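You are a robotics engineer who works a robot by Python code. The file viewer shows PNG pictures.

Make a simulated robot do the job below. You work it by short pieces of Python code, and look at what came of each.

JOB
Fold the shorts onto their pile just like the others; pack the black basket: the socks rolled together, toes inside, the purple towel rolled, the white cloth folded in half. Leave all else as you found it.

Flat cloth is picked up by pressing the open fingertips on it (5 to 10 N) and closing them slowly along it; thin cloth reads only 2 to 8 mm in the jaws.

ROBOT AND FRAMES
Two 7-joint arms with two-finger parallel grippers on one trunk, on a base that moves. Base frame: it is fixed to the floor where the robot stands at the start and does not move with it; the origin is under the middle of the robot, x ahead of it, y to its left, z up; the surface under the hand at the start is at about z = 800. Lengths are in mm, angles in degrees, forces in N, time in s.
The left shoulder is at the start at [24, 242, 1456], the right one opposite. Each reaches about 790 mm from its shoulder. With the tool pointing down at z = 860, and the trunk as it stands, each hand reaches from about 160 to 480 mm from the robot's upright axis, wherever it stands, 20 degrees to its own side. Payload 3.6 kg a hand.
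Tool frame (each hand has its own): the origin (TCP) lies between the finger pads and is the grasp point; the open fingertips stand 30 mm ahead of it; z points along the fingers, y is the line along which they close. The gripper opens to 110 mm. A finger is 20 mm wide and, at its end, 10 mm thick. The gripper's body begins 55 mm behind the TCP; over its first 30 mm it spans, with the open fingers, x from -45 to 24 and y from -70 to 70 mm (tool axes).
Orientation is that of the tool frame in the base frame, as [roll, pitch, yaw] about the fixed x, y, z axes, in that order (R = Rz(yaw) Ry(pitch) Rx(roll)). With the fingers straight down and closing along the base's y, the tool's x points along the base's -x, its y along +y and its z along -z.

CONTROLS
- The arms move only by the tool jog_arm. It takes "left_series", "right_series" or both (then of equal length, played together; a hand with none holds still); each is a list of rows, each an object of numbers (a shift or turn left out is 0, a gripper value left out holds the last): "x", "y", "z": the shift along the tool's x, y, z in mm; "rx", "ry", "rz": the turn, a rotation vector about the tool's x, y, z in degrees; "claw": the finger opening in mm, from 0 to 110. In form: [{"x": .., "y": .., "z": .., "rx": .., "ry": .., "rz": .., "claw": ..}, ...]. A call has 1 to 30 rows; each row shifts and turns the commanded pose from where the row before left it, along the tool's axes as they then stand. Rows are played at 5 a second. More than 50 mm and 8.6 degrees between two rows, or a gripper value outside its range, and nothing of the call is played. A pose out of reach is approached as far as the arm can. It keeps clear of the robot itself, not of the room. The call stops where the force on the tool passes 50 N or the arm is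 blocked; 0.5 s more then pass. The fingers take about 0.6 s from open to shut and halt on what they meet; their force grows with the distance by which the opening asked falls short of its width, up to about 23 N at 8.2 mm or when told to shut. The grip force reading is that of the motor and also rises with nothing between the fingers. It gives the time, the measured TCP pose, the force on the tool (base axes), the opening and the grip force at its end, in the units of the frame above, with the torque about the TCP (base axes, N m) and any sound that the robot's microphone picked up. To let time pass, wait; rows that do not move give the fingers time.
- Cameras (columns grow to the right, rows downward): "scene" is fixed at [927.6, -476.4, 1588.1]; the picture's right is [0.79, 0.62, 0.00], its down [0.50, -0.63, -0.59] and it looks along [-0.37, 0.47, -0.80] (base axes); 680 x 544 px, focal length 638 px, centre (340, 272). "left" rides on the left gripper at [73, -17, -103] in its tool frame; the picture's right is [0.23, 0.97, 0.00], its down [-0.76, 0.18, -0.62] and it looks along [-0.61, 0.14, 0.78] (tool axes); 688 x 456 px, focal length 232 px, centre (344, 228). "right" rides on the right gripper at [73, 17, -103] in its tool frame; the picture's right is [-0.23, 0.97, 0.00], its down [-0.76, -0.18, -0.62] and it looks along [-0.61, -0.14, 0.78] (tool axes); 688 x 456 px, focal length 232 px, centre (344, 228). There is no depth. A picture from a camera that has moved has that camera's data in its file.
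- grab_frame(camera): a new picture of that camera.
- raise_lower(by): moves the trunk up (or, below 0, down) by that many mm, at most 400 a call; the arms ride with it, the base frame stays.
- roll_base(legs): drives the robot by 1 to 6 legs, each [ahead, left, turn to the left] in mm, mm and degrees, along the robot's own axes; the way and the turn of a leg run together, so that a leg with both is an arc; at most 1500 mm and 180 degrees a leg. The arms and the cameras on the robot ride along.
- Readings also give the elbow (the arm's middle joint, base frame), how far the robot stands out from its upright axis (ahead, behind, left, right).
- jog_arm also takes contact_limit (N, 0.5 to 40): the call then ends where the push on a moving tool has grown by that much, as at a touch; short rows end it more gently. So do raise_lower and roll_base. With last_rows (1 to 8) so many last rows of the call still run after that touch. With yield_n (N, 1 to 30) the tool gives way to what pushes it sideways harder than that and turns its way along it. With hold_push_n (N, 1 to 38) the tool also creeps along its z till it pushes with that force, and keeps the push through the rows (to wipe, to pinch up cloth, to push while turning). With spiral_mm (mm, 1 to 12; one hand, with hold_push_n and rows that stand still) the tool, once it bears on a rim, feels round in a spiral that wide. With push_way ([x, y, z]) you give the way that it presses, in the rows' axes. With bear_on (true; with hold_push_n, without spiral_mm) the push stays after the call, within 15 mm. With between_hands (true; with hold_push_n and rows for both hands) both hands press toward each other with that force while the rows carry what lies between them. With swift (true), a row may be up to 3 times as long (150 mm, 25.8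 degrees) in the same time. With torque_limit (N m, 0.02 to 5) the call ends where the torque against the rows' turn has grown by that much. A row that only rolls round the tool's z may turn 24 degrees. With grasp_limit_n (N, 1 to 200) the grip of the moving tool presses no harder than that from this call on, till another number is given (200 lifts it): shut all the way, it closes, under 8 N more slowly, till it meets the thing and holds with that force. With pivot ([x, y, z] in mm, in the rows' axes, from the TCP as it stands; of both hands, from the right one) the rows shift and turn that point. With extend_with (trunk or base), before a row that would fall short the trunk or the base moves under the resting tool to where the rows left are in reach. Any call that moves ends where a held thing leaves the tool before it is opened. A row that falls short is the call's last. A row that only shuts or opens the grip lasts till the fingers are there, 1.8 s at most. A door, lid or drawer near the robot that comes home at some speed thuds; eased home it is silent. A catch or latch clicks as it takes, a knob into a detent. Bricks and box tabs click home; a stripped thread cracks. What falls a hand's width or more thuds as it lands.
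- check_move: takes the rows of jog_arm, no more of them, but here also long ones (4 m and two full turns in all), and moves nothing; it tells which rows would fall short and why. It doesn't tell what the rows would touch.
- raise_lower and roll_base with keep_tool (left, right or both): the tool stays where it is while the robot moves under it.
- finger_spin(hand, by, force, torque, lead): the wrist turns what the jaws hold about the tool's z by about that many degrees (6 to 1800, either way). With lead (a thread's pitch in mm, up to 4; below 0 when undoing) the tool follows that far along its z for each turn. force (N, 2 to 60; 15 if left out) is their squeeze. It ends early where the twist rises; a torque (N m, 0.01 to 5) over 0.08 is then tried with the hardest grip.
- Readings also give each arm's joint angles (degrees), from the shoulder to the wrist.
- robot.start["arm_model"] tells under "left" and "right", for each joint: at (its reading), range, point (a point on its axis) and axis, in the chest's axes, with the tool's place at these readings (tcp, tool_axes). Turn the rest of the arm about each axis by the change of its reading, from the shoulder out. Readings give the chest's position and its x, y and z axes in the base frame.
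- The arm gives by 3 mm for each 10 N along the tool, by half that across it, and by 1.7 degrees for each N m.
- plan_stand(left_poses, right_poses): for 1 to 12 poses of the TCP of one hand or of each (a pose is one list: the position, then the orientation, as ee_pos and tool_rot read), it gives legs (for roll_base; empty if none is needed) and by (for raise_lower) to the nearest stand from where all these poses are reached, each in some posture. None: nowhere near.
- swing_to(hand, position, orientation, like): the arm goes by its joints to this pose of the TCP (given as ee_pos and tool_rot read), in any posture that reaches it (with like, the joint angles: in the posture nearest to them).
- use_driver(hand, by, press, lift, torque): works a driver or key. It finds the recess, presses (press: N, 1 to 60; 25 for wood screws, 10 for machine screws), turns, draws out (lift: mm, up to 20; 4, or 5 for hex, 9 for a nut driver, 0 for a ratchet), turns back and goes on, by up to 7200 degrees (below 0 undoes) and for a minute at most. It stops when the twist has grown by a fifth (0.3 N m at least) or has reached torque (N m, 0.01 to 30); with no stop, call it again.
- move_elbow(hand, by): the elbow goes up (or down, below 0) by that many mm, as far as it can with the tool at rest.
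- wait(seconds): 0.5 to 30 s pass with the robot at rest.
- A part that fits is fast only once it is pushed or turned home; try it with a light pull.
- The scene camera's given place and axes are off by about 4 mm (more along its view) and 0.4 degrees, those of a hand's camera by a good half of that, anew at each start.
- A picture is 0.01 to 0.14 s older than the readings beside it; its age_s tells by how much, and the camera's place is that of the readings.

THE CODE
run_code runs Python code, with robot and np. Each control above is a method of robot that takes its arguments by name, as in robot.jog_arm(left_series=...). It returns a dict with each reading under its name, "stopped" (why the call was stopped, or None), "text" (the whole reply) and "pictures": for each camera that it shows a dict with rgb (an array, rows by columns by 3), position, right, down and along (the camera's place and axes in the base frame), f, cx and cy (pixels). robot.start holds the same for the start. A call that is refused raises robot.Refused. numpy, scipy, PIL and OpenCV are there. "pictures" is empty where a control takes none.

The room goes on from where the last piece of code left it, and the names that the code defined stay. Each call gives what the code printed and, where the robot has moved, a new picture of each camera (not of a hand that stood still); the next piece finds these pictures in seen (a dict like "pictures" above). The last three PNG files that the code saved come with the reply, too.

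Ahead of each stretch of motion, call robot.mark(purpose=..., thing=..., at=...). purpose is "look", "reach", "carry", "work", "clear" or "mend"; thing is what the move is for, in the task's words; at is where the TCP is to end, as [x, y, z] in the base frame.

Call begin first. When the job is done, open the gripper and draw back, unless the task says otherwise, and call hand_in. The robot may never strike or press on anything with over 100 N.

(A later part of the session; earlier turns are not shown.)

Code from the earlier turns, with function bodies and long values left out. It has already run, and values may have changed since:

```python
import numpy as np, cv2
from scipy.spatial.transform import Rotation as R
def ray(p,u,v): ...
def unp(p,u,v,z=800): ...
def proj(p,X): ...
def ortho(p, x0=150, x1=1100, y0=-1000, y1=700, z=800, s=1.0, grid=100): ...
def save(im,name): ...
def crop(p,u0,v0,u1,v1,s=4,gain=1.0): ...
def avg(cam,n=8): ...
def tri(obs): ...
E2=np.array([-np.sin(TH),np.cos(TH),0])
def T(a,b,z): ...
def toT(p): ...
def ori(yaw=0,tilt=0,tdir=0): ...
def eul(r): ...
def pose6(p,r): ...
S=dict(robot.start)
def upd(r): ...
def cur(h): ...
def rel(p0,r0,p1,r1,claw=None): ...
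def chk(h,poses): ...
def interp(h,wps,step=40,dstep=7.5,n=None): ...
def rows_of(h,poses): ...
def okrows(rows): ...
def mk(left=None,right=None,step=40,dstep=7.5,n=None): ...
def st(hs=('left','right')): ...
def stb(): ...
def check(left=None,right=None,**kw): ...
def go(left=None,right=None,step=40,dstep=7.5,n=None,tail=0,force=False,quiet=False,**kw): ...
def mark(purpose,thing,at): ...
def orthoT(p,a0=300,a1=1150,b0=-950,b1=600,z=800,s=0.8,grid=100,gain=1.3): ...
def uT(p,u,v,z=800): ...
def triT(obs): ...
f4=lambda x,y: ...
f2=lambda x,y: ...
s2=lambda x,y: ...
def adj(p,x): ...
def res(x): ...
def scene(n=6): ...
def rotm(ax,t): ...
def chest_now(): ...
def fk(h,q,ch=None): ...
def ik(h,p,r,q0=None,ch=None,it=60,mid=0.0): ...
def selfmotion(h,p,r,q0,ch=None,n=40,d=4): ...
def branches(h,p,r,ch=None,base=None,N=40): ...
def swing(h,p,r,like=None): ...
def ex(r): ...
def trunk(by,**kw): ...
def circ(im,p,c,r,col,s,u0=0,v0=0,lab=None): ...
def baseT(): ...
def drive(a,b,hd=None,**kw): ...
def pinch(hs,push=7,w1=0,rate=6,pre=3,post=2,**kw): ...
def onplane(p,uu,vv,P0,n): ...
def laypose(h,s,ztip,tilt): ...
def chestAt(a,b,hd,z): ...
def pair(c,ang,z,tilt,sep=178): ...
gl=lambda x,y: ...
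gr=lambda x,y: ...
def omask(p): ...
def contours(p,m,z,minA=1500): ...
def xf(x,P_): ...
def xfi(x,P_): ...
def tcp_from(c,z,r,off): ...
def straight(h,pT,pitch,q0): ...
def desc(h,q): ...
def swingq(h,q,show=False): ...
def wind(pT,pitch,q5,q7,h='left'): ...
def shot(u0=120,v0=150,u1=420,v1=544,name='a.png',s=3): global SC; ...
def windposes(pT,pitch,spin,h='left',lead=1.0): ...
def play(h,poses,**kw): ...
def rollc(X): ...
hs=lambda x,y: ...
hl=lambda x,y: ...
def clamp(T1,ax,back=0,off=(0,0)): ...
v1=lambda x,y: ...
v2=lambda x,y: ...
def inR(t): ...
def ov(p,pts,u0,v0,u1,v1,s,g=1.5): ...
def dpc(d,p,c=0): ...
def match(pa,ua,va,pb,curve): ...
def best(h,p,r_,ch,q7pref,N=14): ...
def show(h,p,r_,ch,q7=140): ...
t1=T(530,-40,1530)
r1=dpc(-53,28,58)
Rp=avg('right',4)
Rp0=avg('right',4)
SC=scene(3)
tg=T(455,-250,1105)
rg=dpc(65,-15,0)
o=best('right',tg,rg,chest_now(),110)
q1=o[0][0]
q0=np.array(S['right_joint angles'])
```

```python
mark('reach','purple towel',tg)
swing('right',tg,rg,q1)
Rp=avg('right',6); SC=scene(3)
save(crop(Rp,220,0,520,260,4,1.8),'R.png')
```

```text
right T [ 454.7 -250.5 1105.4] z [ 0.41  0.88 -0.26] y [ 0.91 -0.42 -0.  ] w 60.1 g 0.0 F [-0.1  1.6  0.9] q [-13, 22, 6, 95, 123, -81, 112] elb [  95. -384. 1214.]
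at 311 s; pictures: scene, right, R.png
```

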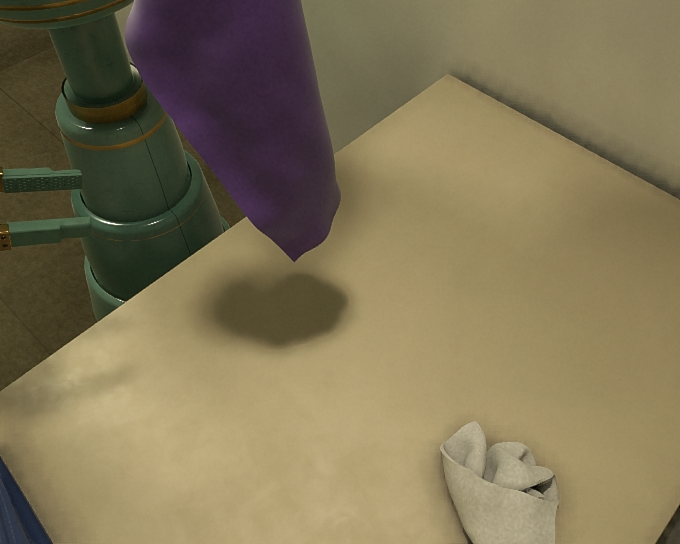

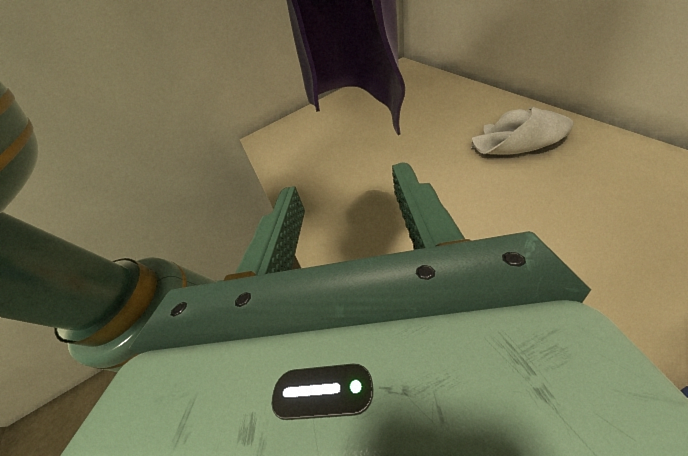

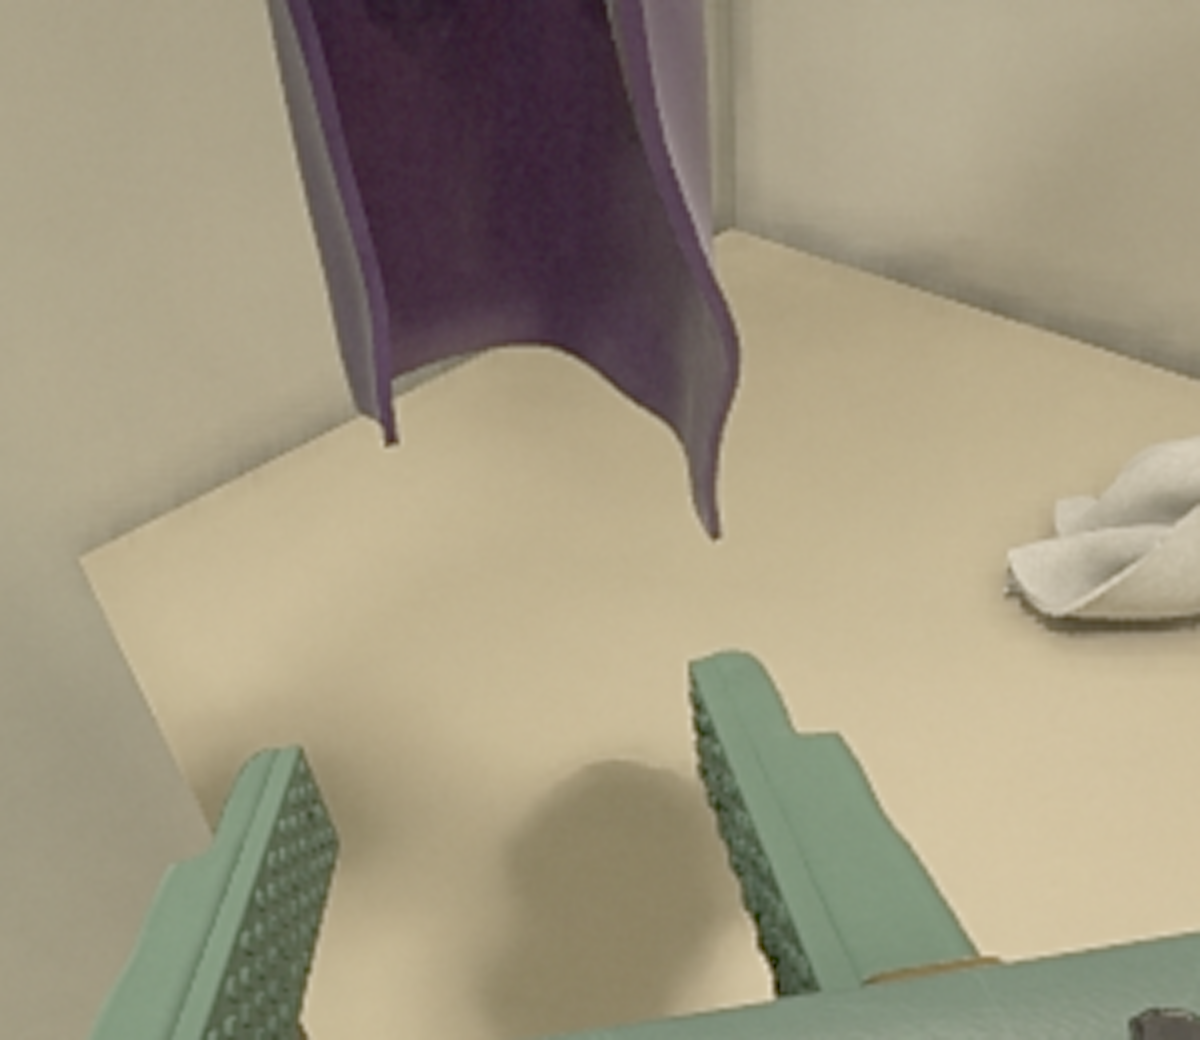

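```python
RpA=Rp
tg=T(440,-285,1285); rg=dpc(62,-8,0)
mark('reach','purple towel',tg)
go(right=[(tg,rg)],tail=2)
Rp=avg('right',6); SC=scene(3)
save(crop(Rp,220,0,520,260,4,1.8),'R.png')
```

```text
["right joints allow a turn about the tool's z of: [80.0, -250.0]"]
right T [ 440.5 -284.8 1284.7] z [ 0.46  0.88 -0.14] y [ 0.89 -0.47  0.  ] w 60.1 g 0.0 F [-0.2  1.8  0.9] q [-21, 34, 20, 121, 133, -75, 133] elb [  69. -445. 1255.]
at 313 s; pictures: scene, right, R.png
```

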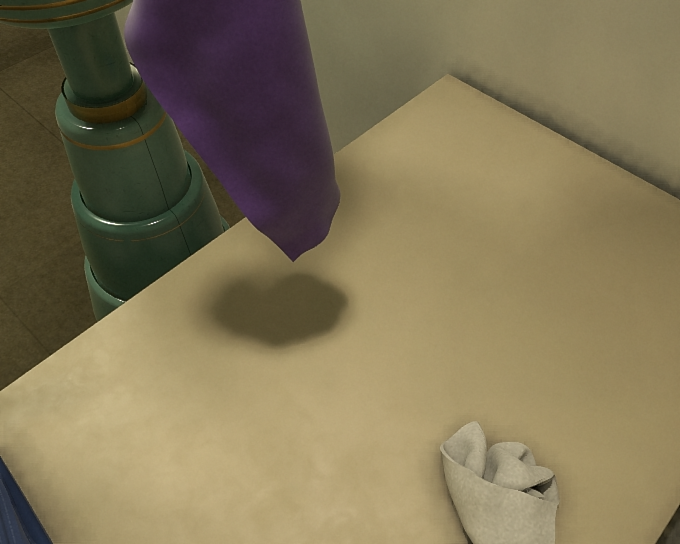

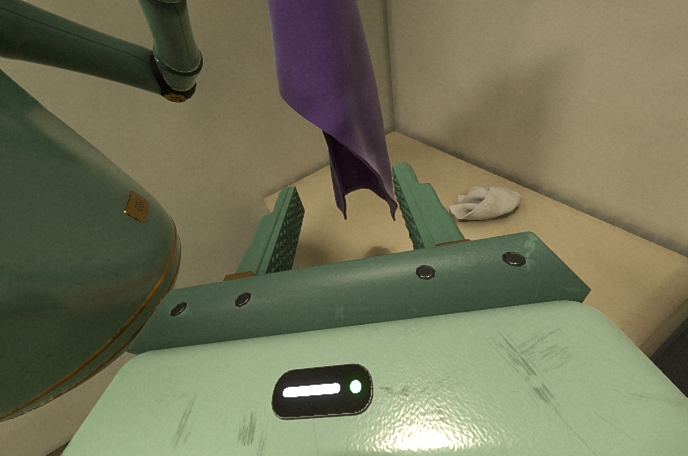

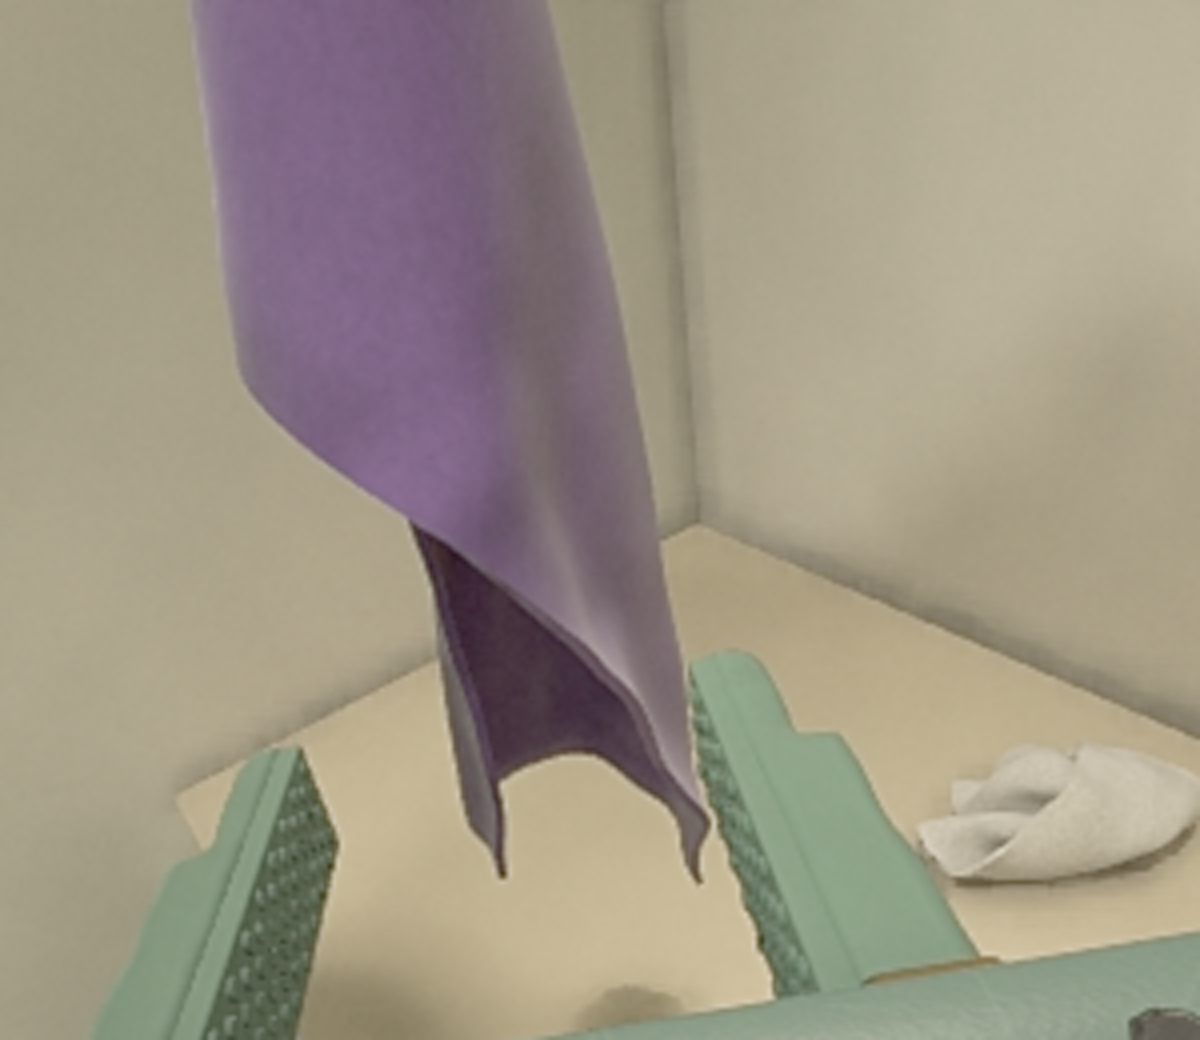

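```python
pl,rl=cur('left')
W=[(T(600,-10,1530),R.from_euler('z',45,degrees=True)*rl),(T(630,0,1530),R.from_euler('z',92,degrees=True)*rl)]
q=np.array(S['left_joint angles']); em=0
for p1,r1,_ in interp('left',W,n=12):
    q,err,pts=ik('left',p1,r1,q); em=max(em,err)
print(em,desc('left',q)); t=check(left=W); print(t)
if 'every row' in t:
    mark('carry','purple towel',W[-1][0])
    go(left=W,step=20,dstep=5,tail=2)
    r=upd(robot.wait(seconds=2))
    Rp=avg('right',4); SC=scene(3)
    save(crop(Rp,260,0,560,230,4,1.8),'R.png')
```

```text
0.03382324093056785 [42, -20, -42, 81, 56, 92, -27] tcp [ 630.    0. 1530.] elb [ 342.   94. 1304.] dir 39 pitch 28 cam 58 px [ 369. -401.]
every row is in reach
["left joints allow a turn about the tool's z of: [20.0, -230.0]"]
left T [ 6.2960e+02 -1.0000e+00  1.5299e+03] z [0.69 0.56 0.46] y [ 0.64 -0.17 -0.75] w 3.0 g 23.2 F [ 0.5 -0.1 -1.1] q [47, -16, -48, 82, 59, 100, -31] elb [ 360.  113. 1313.]
at 319 s; pictures: scene, left, R.png
```

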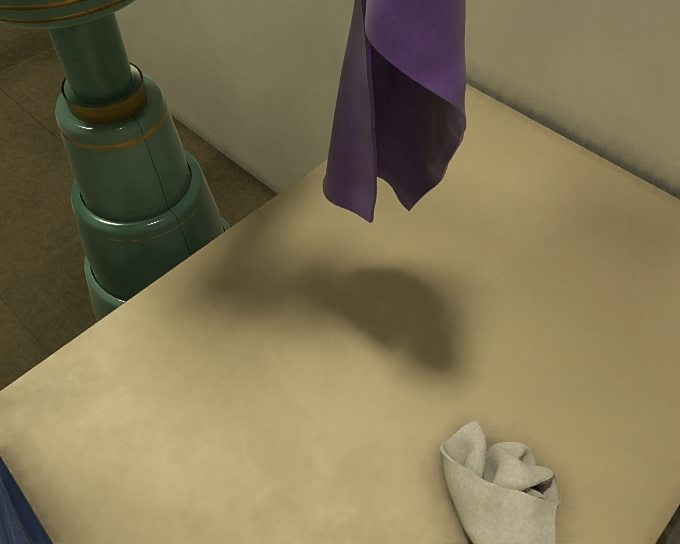

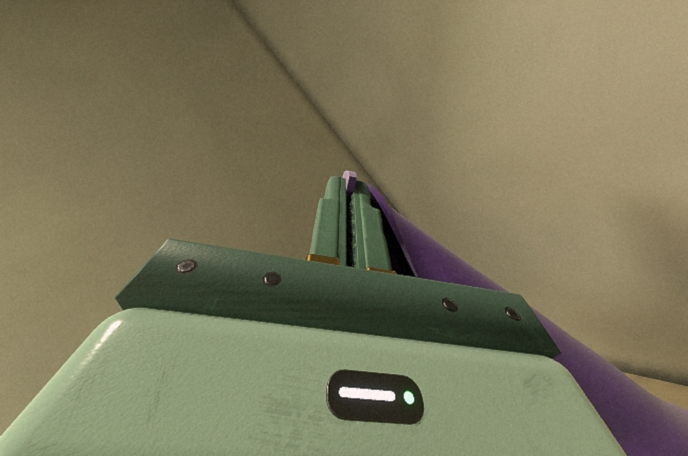

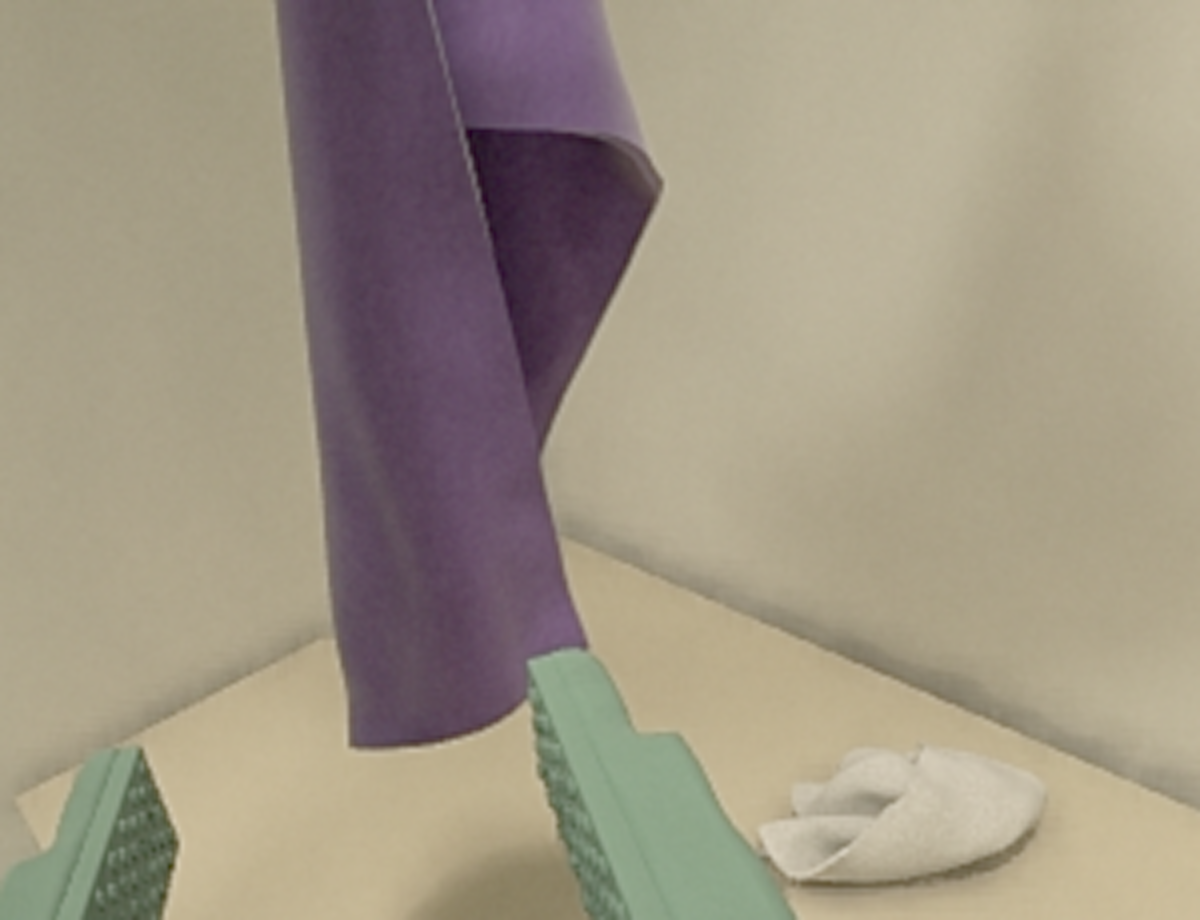

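```python
X,e=triT([(RpA,318,110.5),(Rp0,364,246)]); print('C4 earlier',X,e)
X2,e=triT([(RpA,399,134),(Rp0,392,172)]); print('C2 earlier',X2,e)
for u,v in [(316,80),(305,40),(295,5)]: print(match(RpA,u,v,Rp0,[(364,246),(350,248),(330,251),(295,263),(260,275)]))
t1=T(530,-40,1530); r1=dpc(-53,28,58); pl,rl=cur('left')
WL=[(T(600,-10,1530),R.from_euler('z',-47,degrees=True)*rl),(t1,r1)]
rg=dpc(68,-12,0); pre=T(X[0],X[1],X[2]+18)-rg.apply([0,0,95])
print(toT(pre),check(left=WL,right=[(pre,rg,50)]))
```

```text
C4 earlier [ 506.7  -81.9 1083.1] [[-0.1, 0.2], [-0.1, -0.0]]
C2 earlier [612.3 -76.1 994.9] [[-1.1, 2.4], [-1.8, -0.7]]
(np.float64(0.0), array([ 513.,  -87., 1113.]), (np.float64(346.0), np.float64(248.6)))
(np.float64(0.2), array([ 518.,  -74., 1142.]), (np.float64(328.2), np.float64(251.6)))
(np.float64(1.0233345472033855), array([ 518.,  -74., 1166.]), (np.float64(314.2), np.float64(256.4)))
[ 471.89004865 -168.05765296 1120.85161063] every row is in reach
at 322 s; pictures: scene
```

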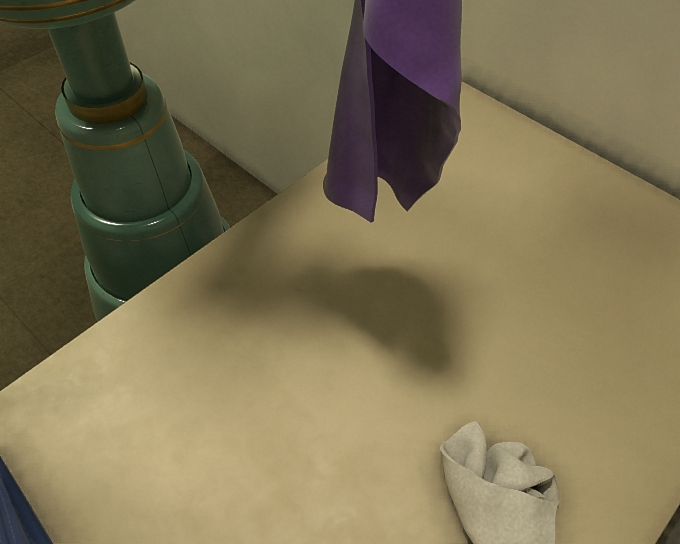

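```python
pre=pre-rg.apply([0,0,15])
mark('reach','purple towel',pre)
go(left=WL,right=[(T(445,-260,1180),dpc(65,-10,0),55),(pre,rg,50)],step=20,dstep=5,tail=2)
r=upd(robot.wait(seconds=2))
RpB=avg('right',4); SC=scene(3)
save(crop(RpB,240,0,500,230,4,1.8),'R.png')
```

```text
["left joints allow a turn about the tool's z of: [230.0, -180.0]", "right joints allow a turn about the tool's z of: [100.0, -180.0]"]
left T [ 530.1  -39.5 1529.9] z [ 0.53 -0.71  0.47] y [-0.18 -0.63 -0.75] w 3.0 g 23.3 F [ 0.3 -0.6 -0.6] q [50, 30, -59, 126, 135, 29, 25] elb [ 360.  354. 1331.]
right T [ 467.  -181.9 1123.7] z [ 0.38  0.9  -0.2 ] y [ 0.92 -0.38  0.  ] w 51.1 g 0.1 F [-0.1  1.5  0.9] q [-10, 16, 1, 98, 116, -78, 115] elb [ 108. -352. 1202.]
at 328 s; pictures: scene, right, left, R.png
```

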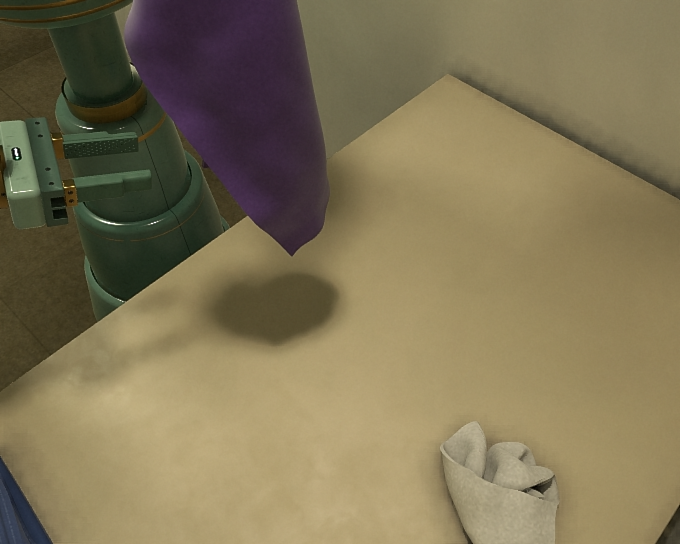

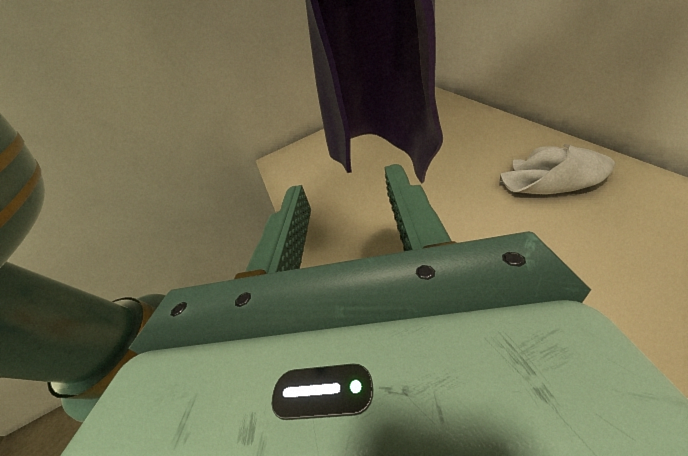

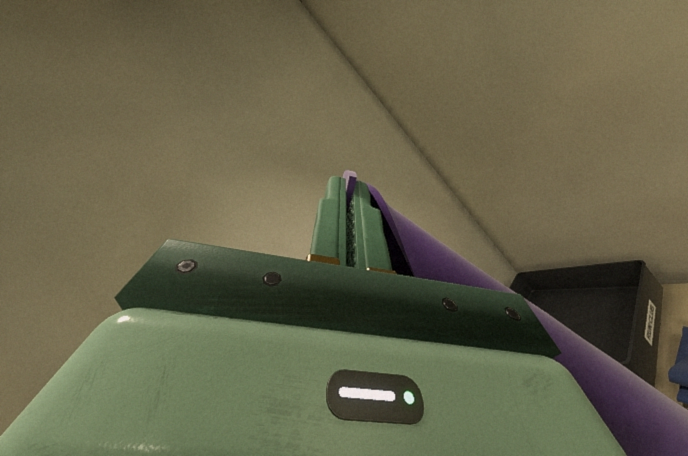

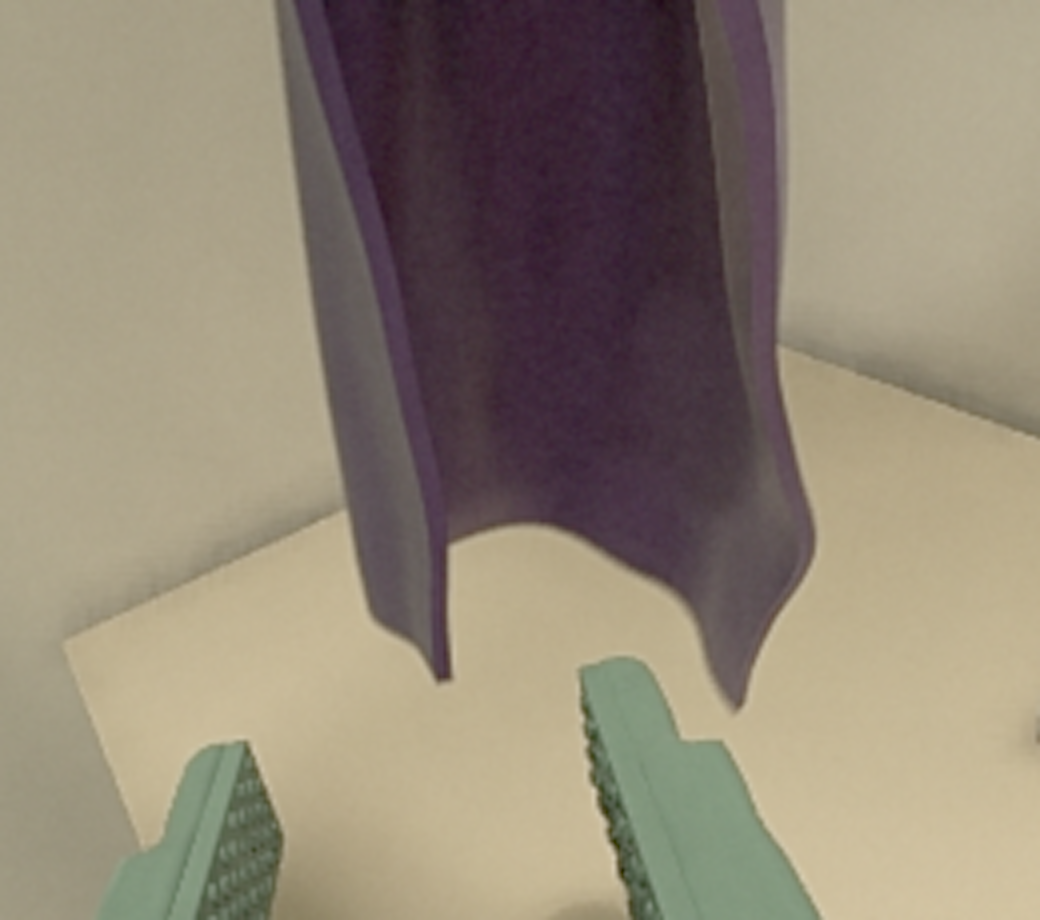

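```python
def tips(mask_p):
    im=mask_p['rgb'].astype(int); return (im[...,2]>im[...,1]+6)&(im[...,0]>im[...,1])
Rq=robot.grab_frame(camera='right')['pictures']['right']
m=tips(Rq)[140:185,330:375]; ys,xs=np.nonzero(m); print('tip now',xs[ys>=ys.max()-1].mean()+330,ys.max()+140)
X,e=triT([(RpB,351,170),(SC,205,167)]); print(X,e)
pr,rr=cur('right'); print(rr.inv().apply(T(*X)-pr).round())
rg=dpc(74,-15,0)
pg=T(*X)+rg.apply([19,-1,8])
print(toT(pg).round())
assert np.linalg.norm(X-[507,-82,1083])<25
mark('reach','purple towel',pg)
go(right=[(pg-rg.apply([0,0,50]),rg,50),(pg,rg,50)],step=28,tail=1)
Rp=avg('right',2); save(crop(Rp,240,60,500,290,4,1.8),'R.png')
```

```text
tip now 345.0 162
[ 503.7  -98.9 1087.6] [[0.3, 0.3], [0.0, -0.3]]
[-17.   2.  96.]
[ 506.  -86. 1104.]
["right joints allow a turn about the tool's z of: [100.0, -240.0]"]
right T [ 505.3  -87.1 1104.4] z [ 0.26  0.93 -0.26] y [ 0.96 -0.27 -0.  ] w 51.1 g 0.0 F [-0.1  1.6  1.1] q [2, 9, -10, 88, 105, -77, 117] elb [ 172. -307. 1193.]
at 332 s; pictures: scene, right, R.png
```

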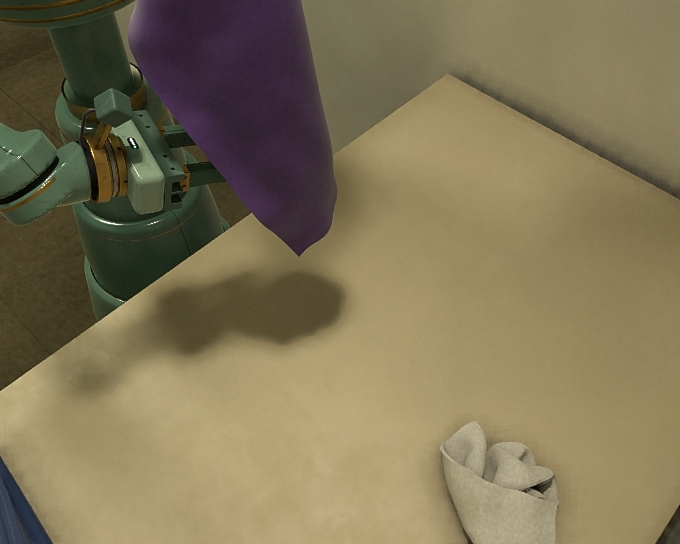

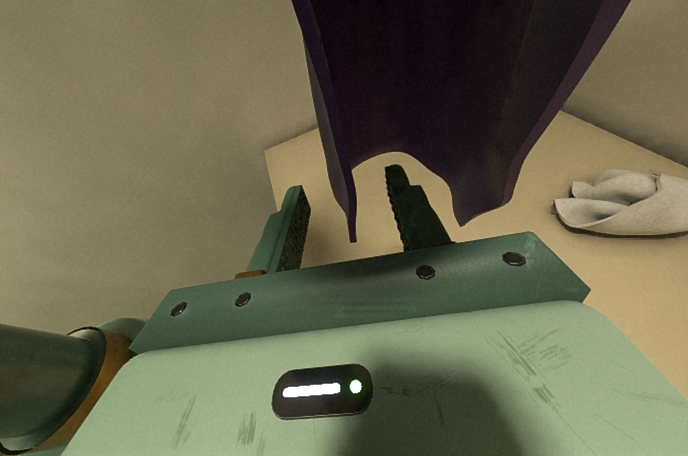

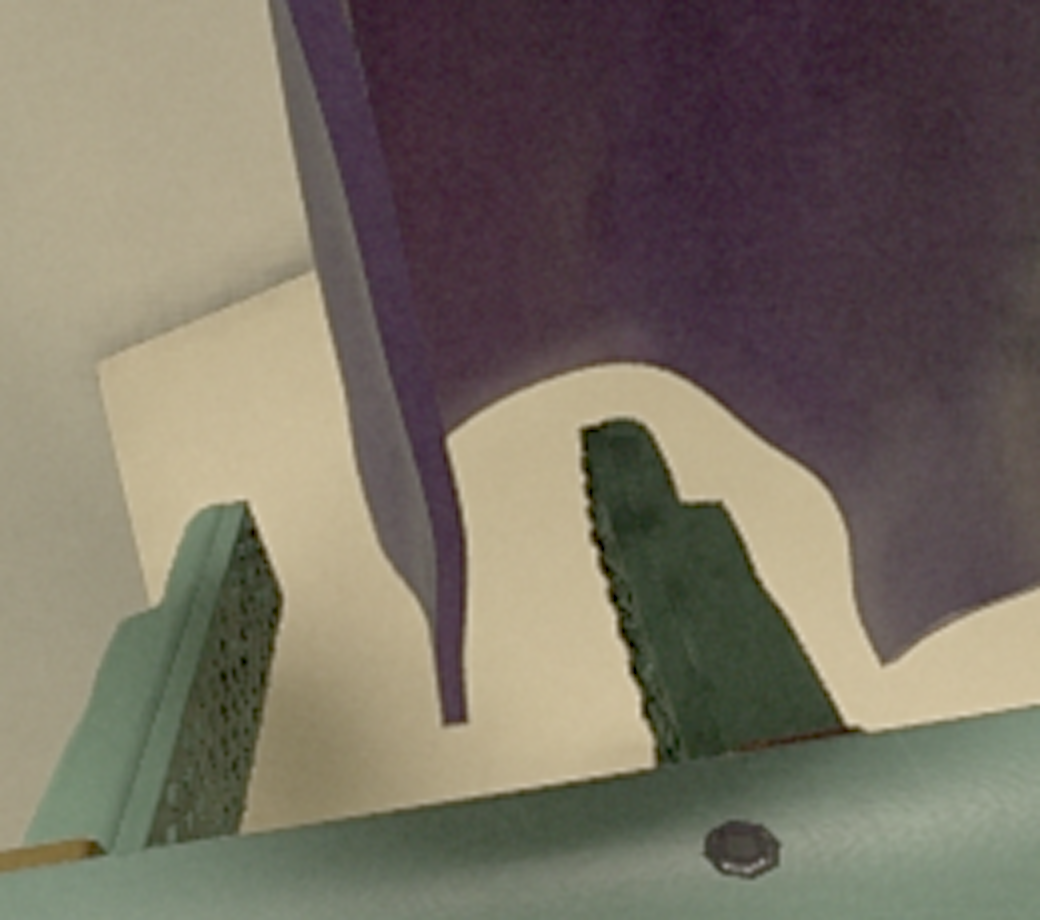

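```python
r=upd(robot.jog_arm(right_series=[{'z':5,'claw':30},{'claw':12},{'claw':0},{'x':0}])); ex(r); st(['right'])
pl,rl=cur('left'); pr,rr=cur('right'); print(np.linalg.norm((pl+rl.apply([0,0,20]))-(pr+rr.apply([0,0,15]))))
def tipdist(L,Rr): return np.linalg.norm((L[0]+L[1].apply([0,0,20]))-(Rr[0]+Rr[1].apply([0,0,15])))
def simpath(h,W,n=16,ch=None,q0=None,pr_=False):
    q=np.array(S[h+'_joint angles'] if q0 is None else q0,float); em=0
    for p1,r1,_ in interp(h,W,n=n):
        q,err,pts=ik(h,p1,r1,q,ch); em=max(em,err)
        if pr_: print('  ',round(err,1),desc(h,q))
    return em,q
for dl,pl_ in ((0,-30),(15,-35),(10,-45)):
    WL=[(T(560,90,1420),dpc(-25,5,10)),(T(600,170,1290),dpc(-5,-18,-45)),(T(640,210,1190),dpc(dl,pl_,-90))]
    WR=[(T(540,-130,1110),dpc(60,-18,-25)),(T(590,-190,1140),dpc(35,-25,-60)),(T(640,-195,1190),dpc(10,pl_,-90))]
    print([round(tipdist(a_,b_)) for a_,b_ in zip(WL,WR)],check(left=WL,right=WR)[:200])
    for h,W in(('left',WL),('right',WR)):
        em,q=simpath(h,W); print(h,round(em,1),desc(h,q))
```

```text
right T [ 506.8  -81.6 1102.5] z [ 0.26  0.93 -0.26] y [ 0.96 -0.27 -0.  ] w 4.6 g 5.7 F [0.1 1.4 1.1] q [2, 8, -11, 87, 104, -76, 116] elb [ 174. -304. 1193.]
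442.0432345158407
[375, 382, 403] every row is in reach
left 0.0 [10, 16, -16, 107, 160, 64, 97] tcp [ 640.  210. 1190.] elb [ 211.  300. 1208.] dir 0 pitch -30 cam -90 px [489.  24.]
right 0.0 [8, -6, -2, 106, 21, -63, 96] tcp [ 640. -195. 1190.] elb [ 202. -229. 1197.] dir 10 pitch -30 cam -90 px [197. 216.]
[375, 382, 407] every row is in reach
left 0.0 [13, 7, -16, 105, 139, 80, 100] tcp [ 640.  210. 1190.] elb [ 229.  252. 1204.] dir 15 pitch -35 cam -90 px [489.  24.]
right 0.0 [10, -5, -4, 106, 23, -72, 102] tcp [ 640. -195. 1190.] elb [ 215. -236. 1200.] dir 10 pitch -35 cam -90 px [197. 216.]
[375, 382, 406] every row is in reach
left 0.0 [18, 12, -17, 104, 148, 93, 91] tcp [ 640.  210. 1190.] elb [ 254.  278. 1218.] dir 10 pitch -45 cam -90 px [489.  24.]
right 0.0 [16, -2, -6, 104, 28, -89, 112] tcp [ 640. -195. 1190.] elb [ 244. -247. 1209.] dir 10 pitch -45 cam -90 px [197. 216.]
at 340 s; pictures: scene, right
```

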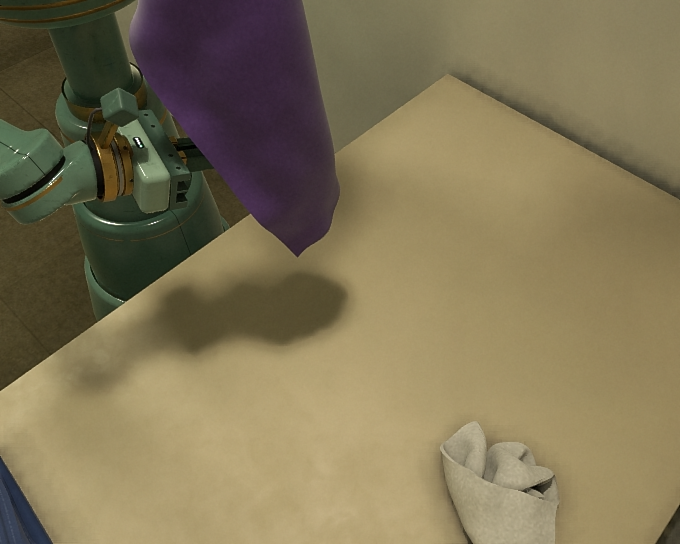

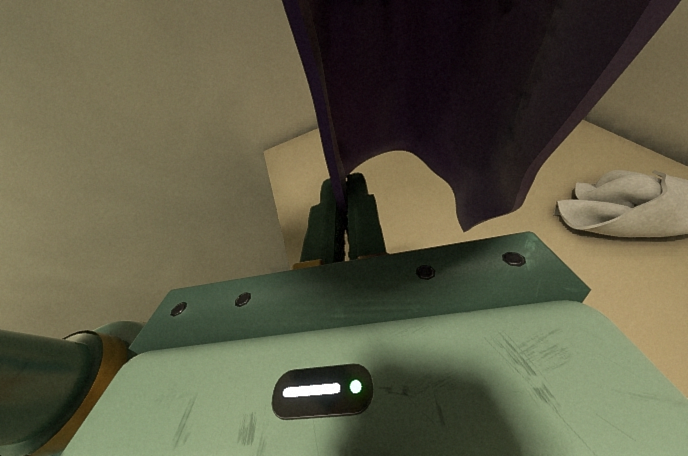

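```python
r=upd(robot.jog_arm(right_series=[{'claw':0},{'x':0}],grasp_limit_n=200)); st(['right'])
WL=[(T(560,90,1420),dpc(-25,5,10)),(T(600,180,1290),dpc(-5,-18,-45)),(T(640,240,1190),dpc(8,-42,-90))]
WR=[(T(540,-140,1110),dpc(60,-18,-25)),(T(590,-195,1140),dpc(35,-25,-60)),(T(640,-190,1190),dpc(8,-42,-90))]
print([round(tipdist(a_,b_)) for a_,b_ in zip(WL,WR)])
A_=interp('left',WL,n=24); B_=interp('right',WR,n=24); print([round(tipdist(a_,b_)) for a_,b_ in zip(A_,B_)])
assert S['right_width']>2.5
mark('work','purple towel',WR[-1][0])
go(left=WL,right=WR,step=30,dstep=7.5,tail=3)
SC=scene(3)
```

```text
right T [ 506.8  -81.6 1102.5] z [ 0.26  0.93 -0.26] y [ 0.96 -0.27 -0.  ] w 4.6 g 5.1 F [-0.   1.4  1.2] q [2, 8, -11, 87, 104, -76, 116] elb [ 174. -304. 1193.]
[381, 396, 431]
[428, 416, 406, 398, 392, 387, 383, 381, 381, 382, 384, 386, 389, 392, 394, 395, 397, 400, 404, 408, 413, 418, 424, 431]
["left joints allow a turn about the tool's z of: [290.0, -70.0]", "right joints allow a turn about the tool's z of: [0.0, -360.0]"]
left T [ 641.7  238.4 1189.4] z [ 0.74  0.1  -0.67] y [0.66 0.09 0.74] w 3.0 g 23.5 F [-0.4 -0.4 -0.7] q [16, 18, -16, 105, 156, 86, 93] elb [ 243.  309. 1221.]
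right T [ 640.4 -190.2 1190.4] z [ 0.74  0.1  -0.67] y [0.66 0.09 0.74] w 4.3 g 4.2 F [0.2 1.1 0.5] q [14, -6, -5, 105, 23, -84, 110] elb [ 234. -230. 1206.]
at 346 s; pictures: scene, right, left
```

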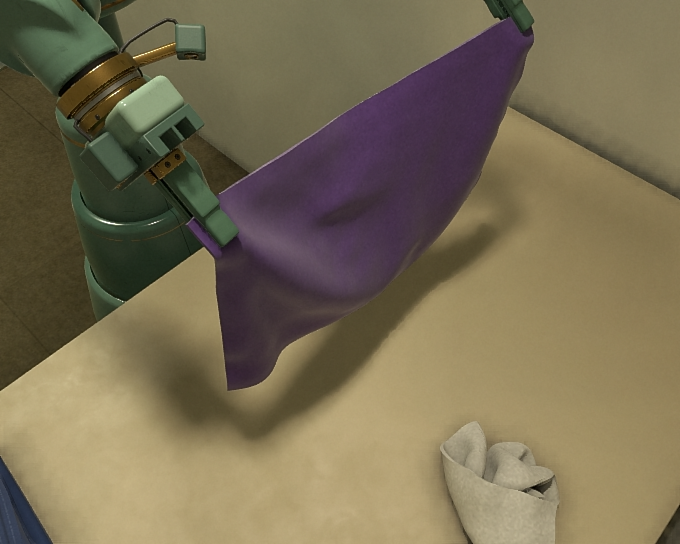

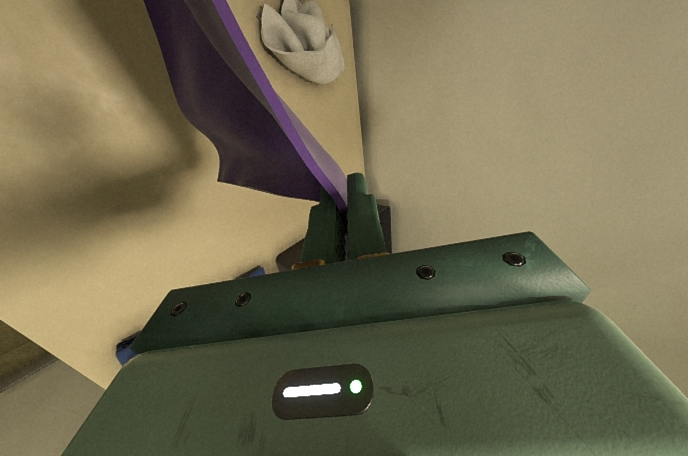

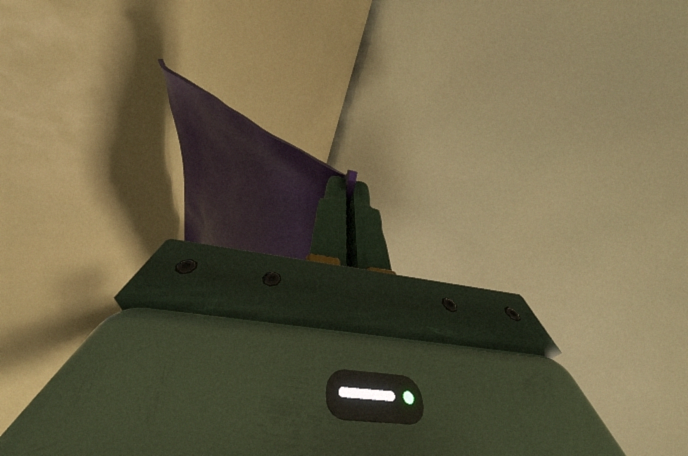

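```python
r=upd(robot.wait(seconds=0.5)); st(['left','right'])
SC=scene(3); Rp=avg('right',3); Lp=avg('left',3)
save(crop(SC,170,0,560,420,2.4,1.5),'S.png'); save(crop(Rp,120,0,400,260,3.5,1.7),'R.png'); save(crop(Lp,120,30,400,290,3.5,1.7),'L.png')
```

```text
left T [ 641.6  238.3 1189.6] z [ 0.74  0.1  -0.67] y [0.66 0.09 0.74] w 3.0 g 23.1 F [-0.5 -0.4 -0.6] q [16, 18, -16, 105, 156, 86, 93] elb [ 243.  309. 1221.]
right T [ 640.  -190.5 1190.4] z [ 0.74  0.1  -0.67] y [0.66 0.09 0.74] w 4.3 g 4.6 F [0.2 1.  0.5] q [14, -6, -5, 105, 23, -84, 110] elb [ 234. -230. 1206.]
at 349 s; pictures: scene, S.png, R.png, L.png
```

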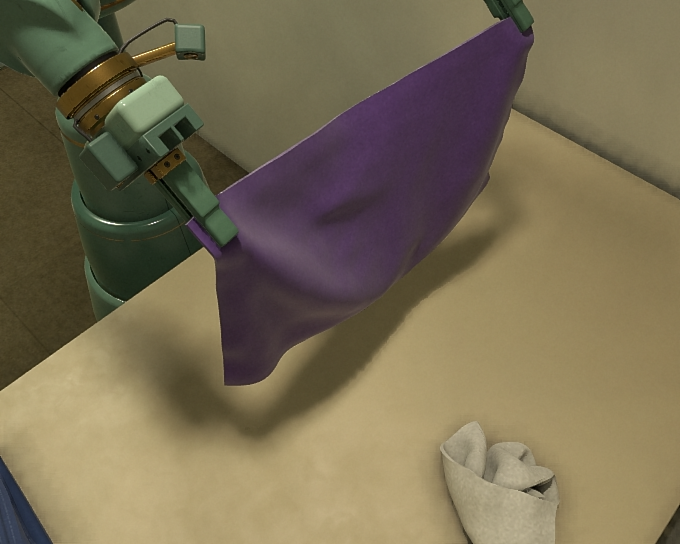

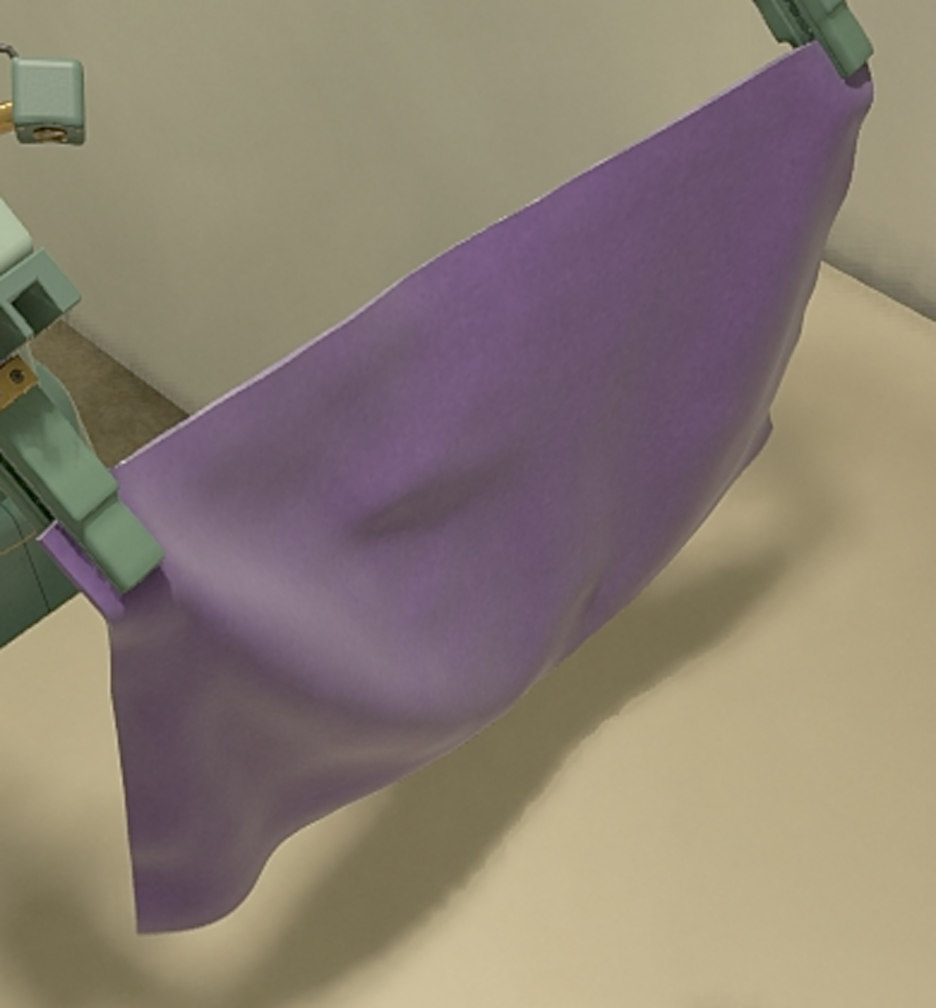

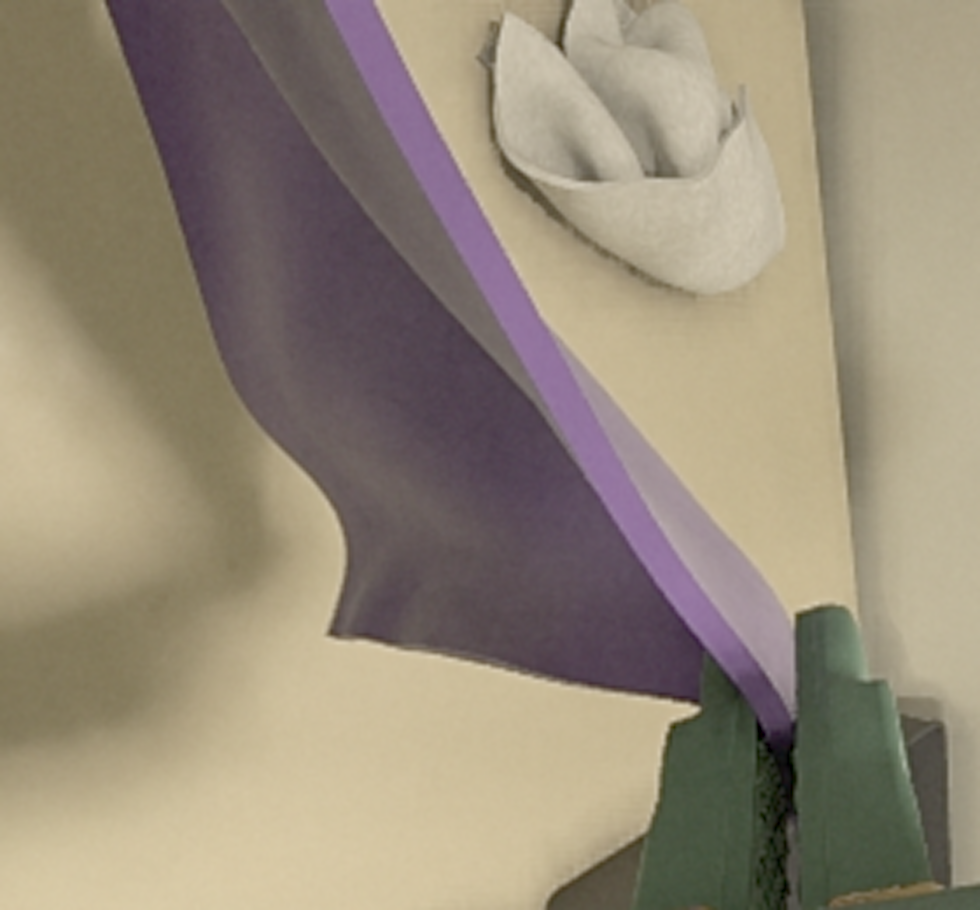

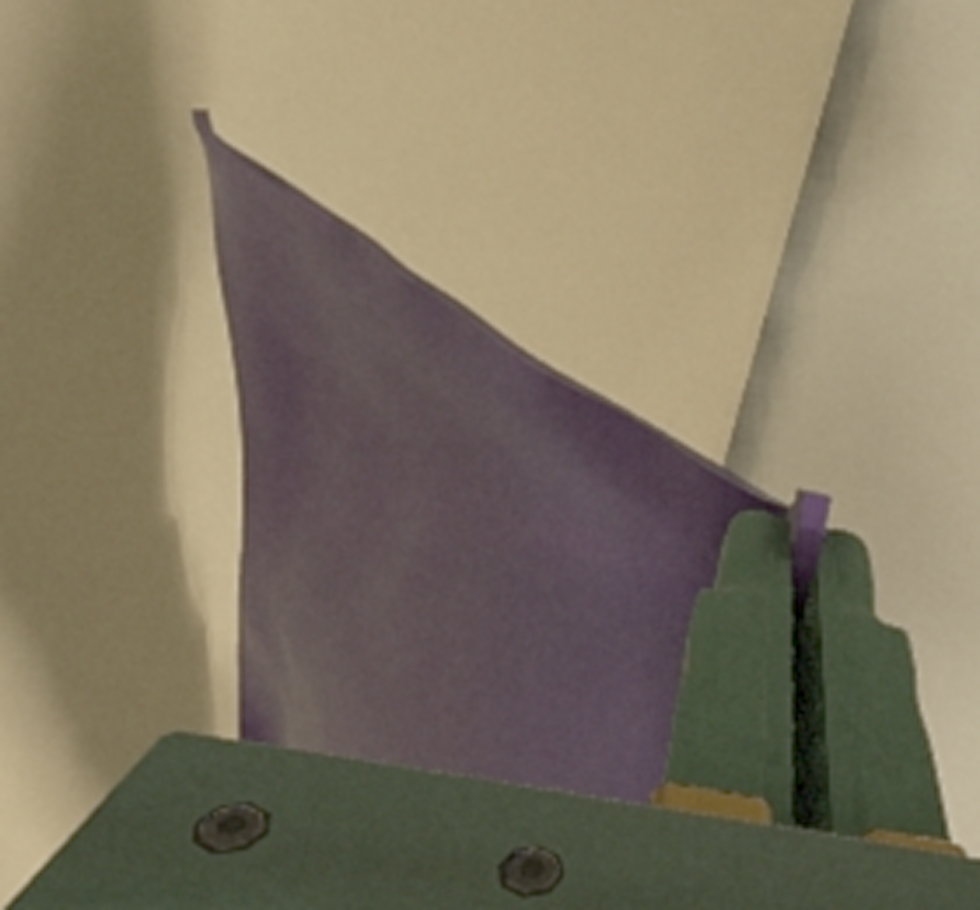

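```python
print('C2',triT([(Rp,214,181.5),(SC,224.5,385)])); print('C3',triT([(Lp,177,62),(SC,489.5,178)])); print('C4',triT([(Rp,347,225),(SC,188,222)]))
stb(); print(chest_now()[0], toT(chest_now()[0]))
ch=chestAt(100,90,0,1380)
for nm,(a_,z_,pt) in dict(start=(700,1090,-42),end=(410,838,-35)).items():
    for h,b_,d_ in (('left',325,8),('right',-112,8)):
        q,err,pts=ik(h,T(a_,b_,z_),dpc(d_,pt,-90),None,ch,it=150); print(nm,h,round(err,1),q.round(),toT(pts[3]).round(),toT(pts[5]).round())
```

```text
C2 (array([ 652.1, -217.8,  931.3]), [[-0.0, 0.3], [0.4, -0.1]])
C3 (array([661.9, 263.5, 929.3]), [[3.2, -1.4], [-2.5, 0.1]])
C4 (array([ 641.7, -201. , 1188.2]), [[-1.1, 6.3], [4.6, -0.1]])
base [112.5 -22.9   0. ] hd 0.2 chest [ 114.  -21. 1501.] bow 0.3 trunk [-615.0, 148.0] out [560.0, 280.0, 400.0, 300.0] t 348.6
[ 111.6  -33.  1501.1] [ 114.41957903  -21.25370405 1501.1       ]
start left 0.0 [ 29.  13. -19.  94. 155.  86.  93.] [ 302.  393. 1120.] [ 560.  305. 1217.]
start right 0.0 [ 27.  -3.  -1.  94.  27. -83. 107.] [ 292. -137. 1108.] [ 560. -132. 1217.]
end left 0.0 [-28.  -2.  -3.  95. 132.  16. 132.] [   7.  317. 1095.] [256. 303. 947.]
end right 0.1 [-27.   4.  -8.  95.  -1. -12.  97.] [  10. -172. 1094.] [ 256. -134.  947.]
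at 349 s; pictures: none, as the robot has not moved
```

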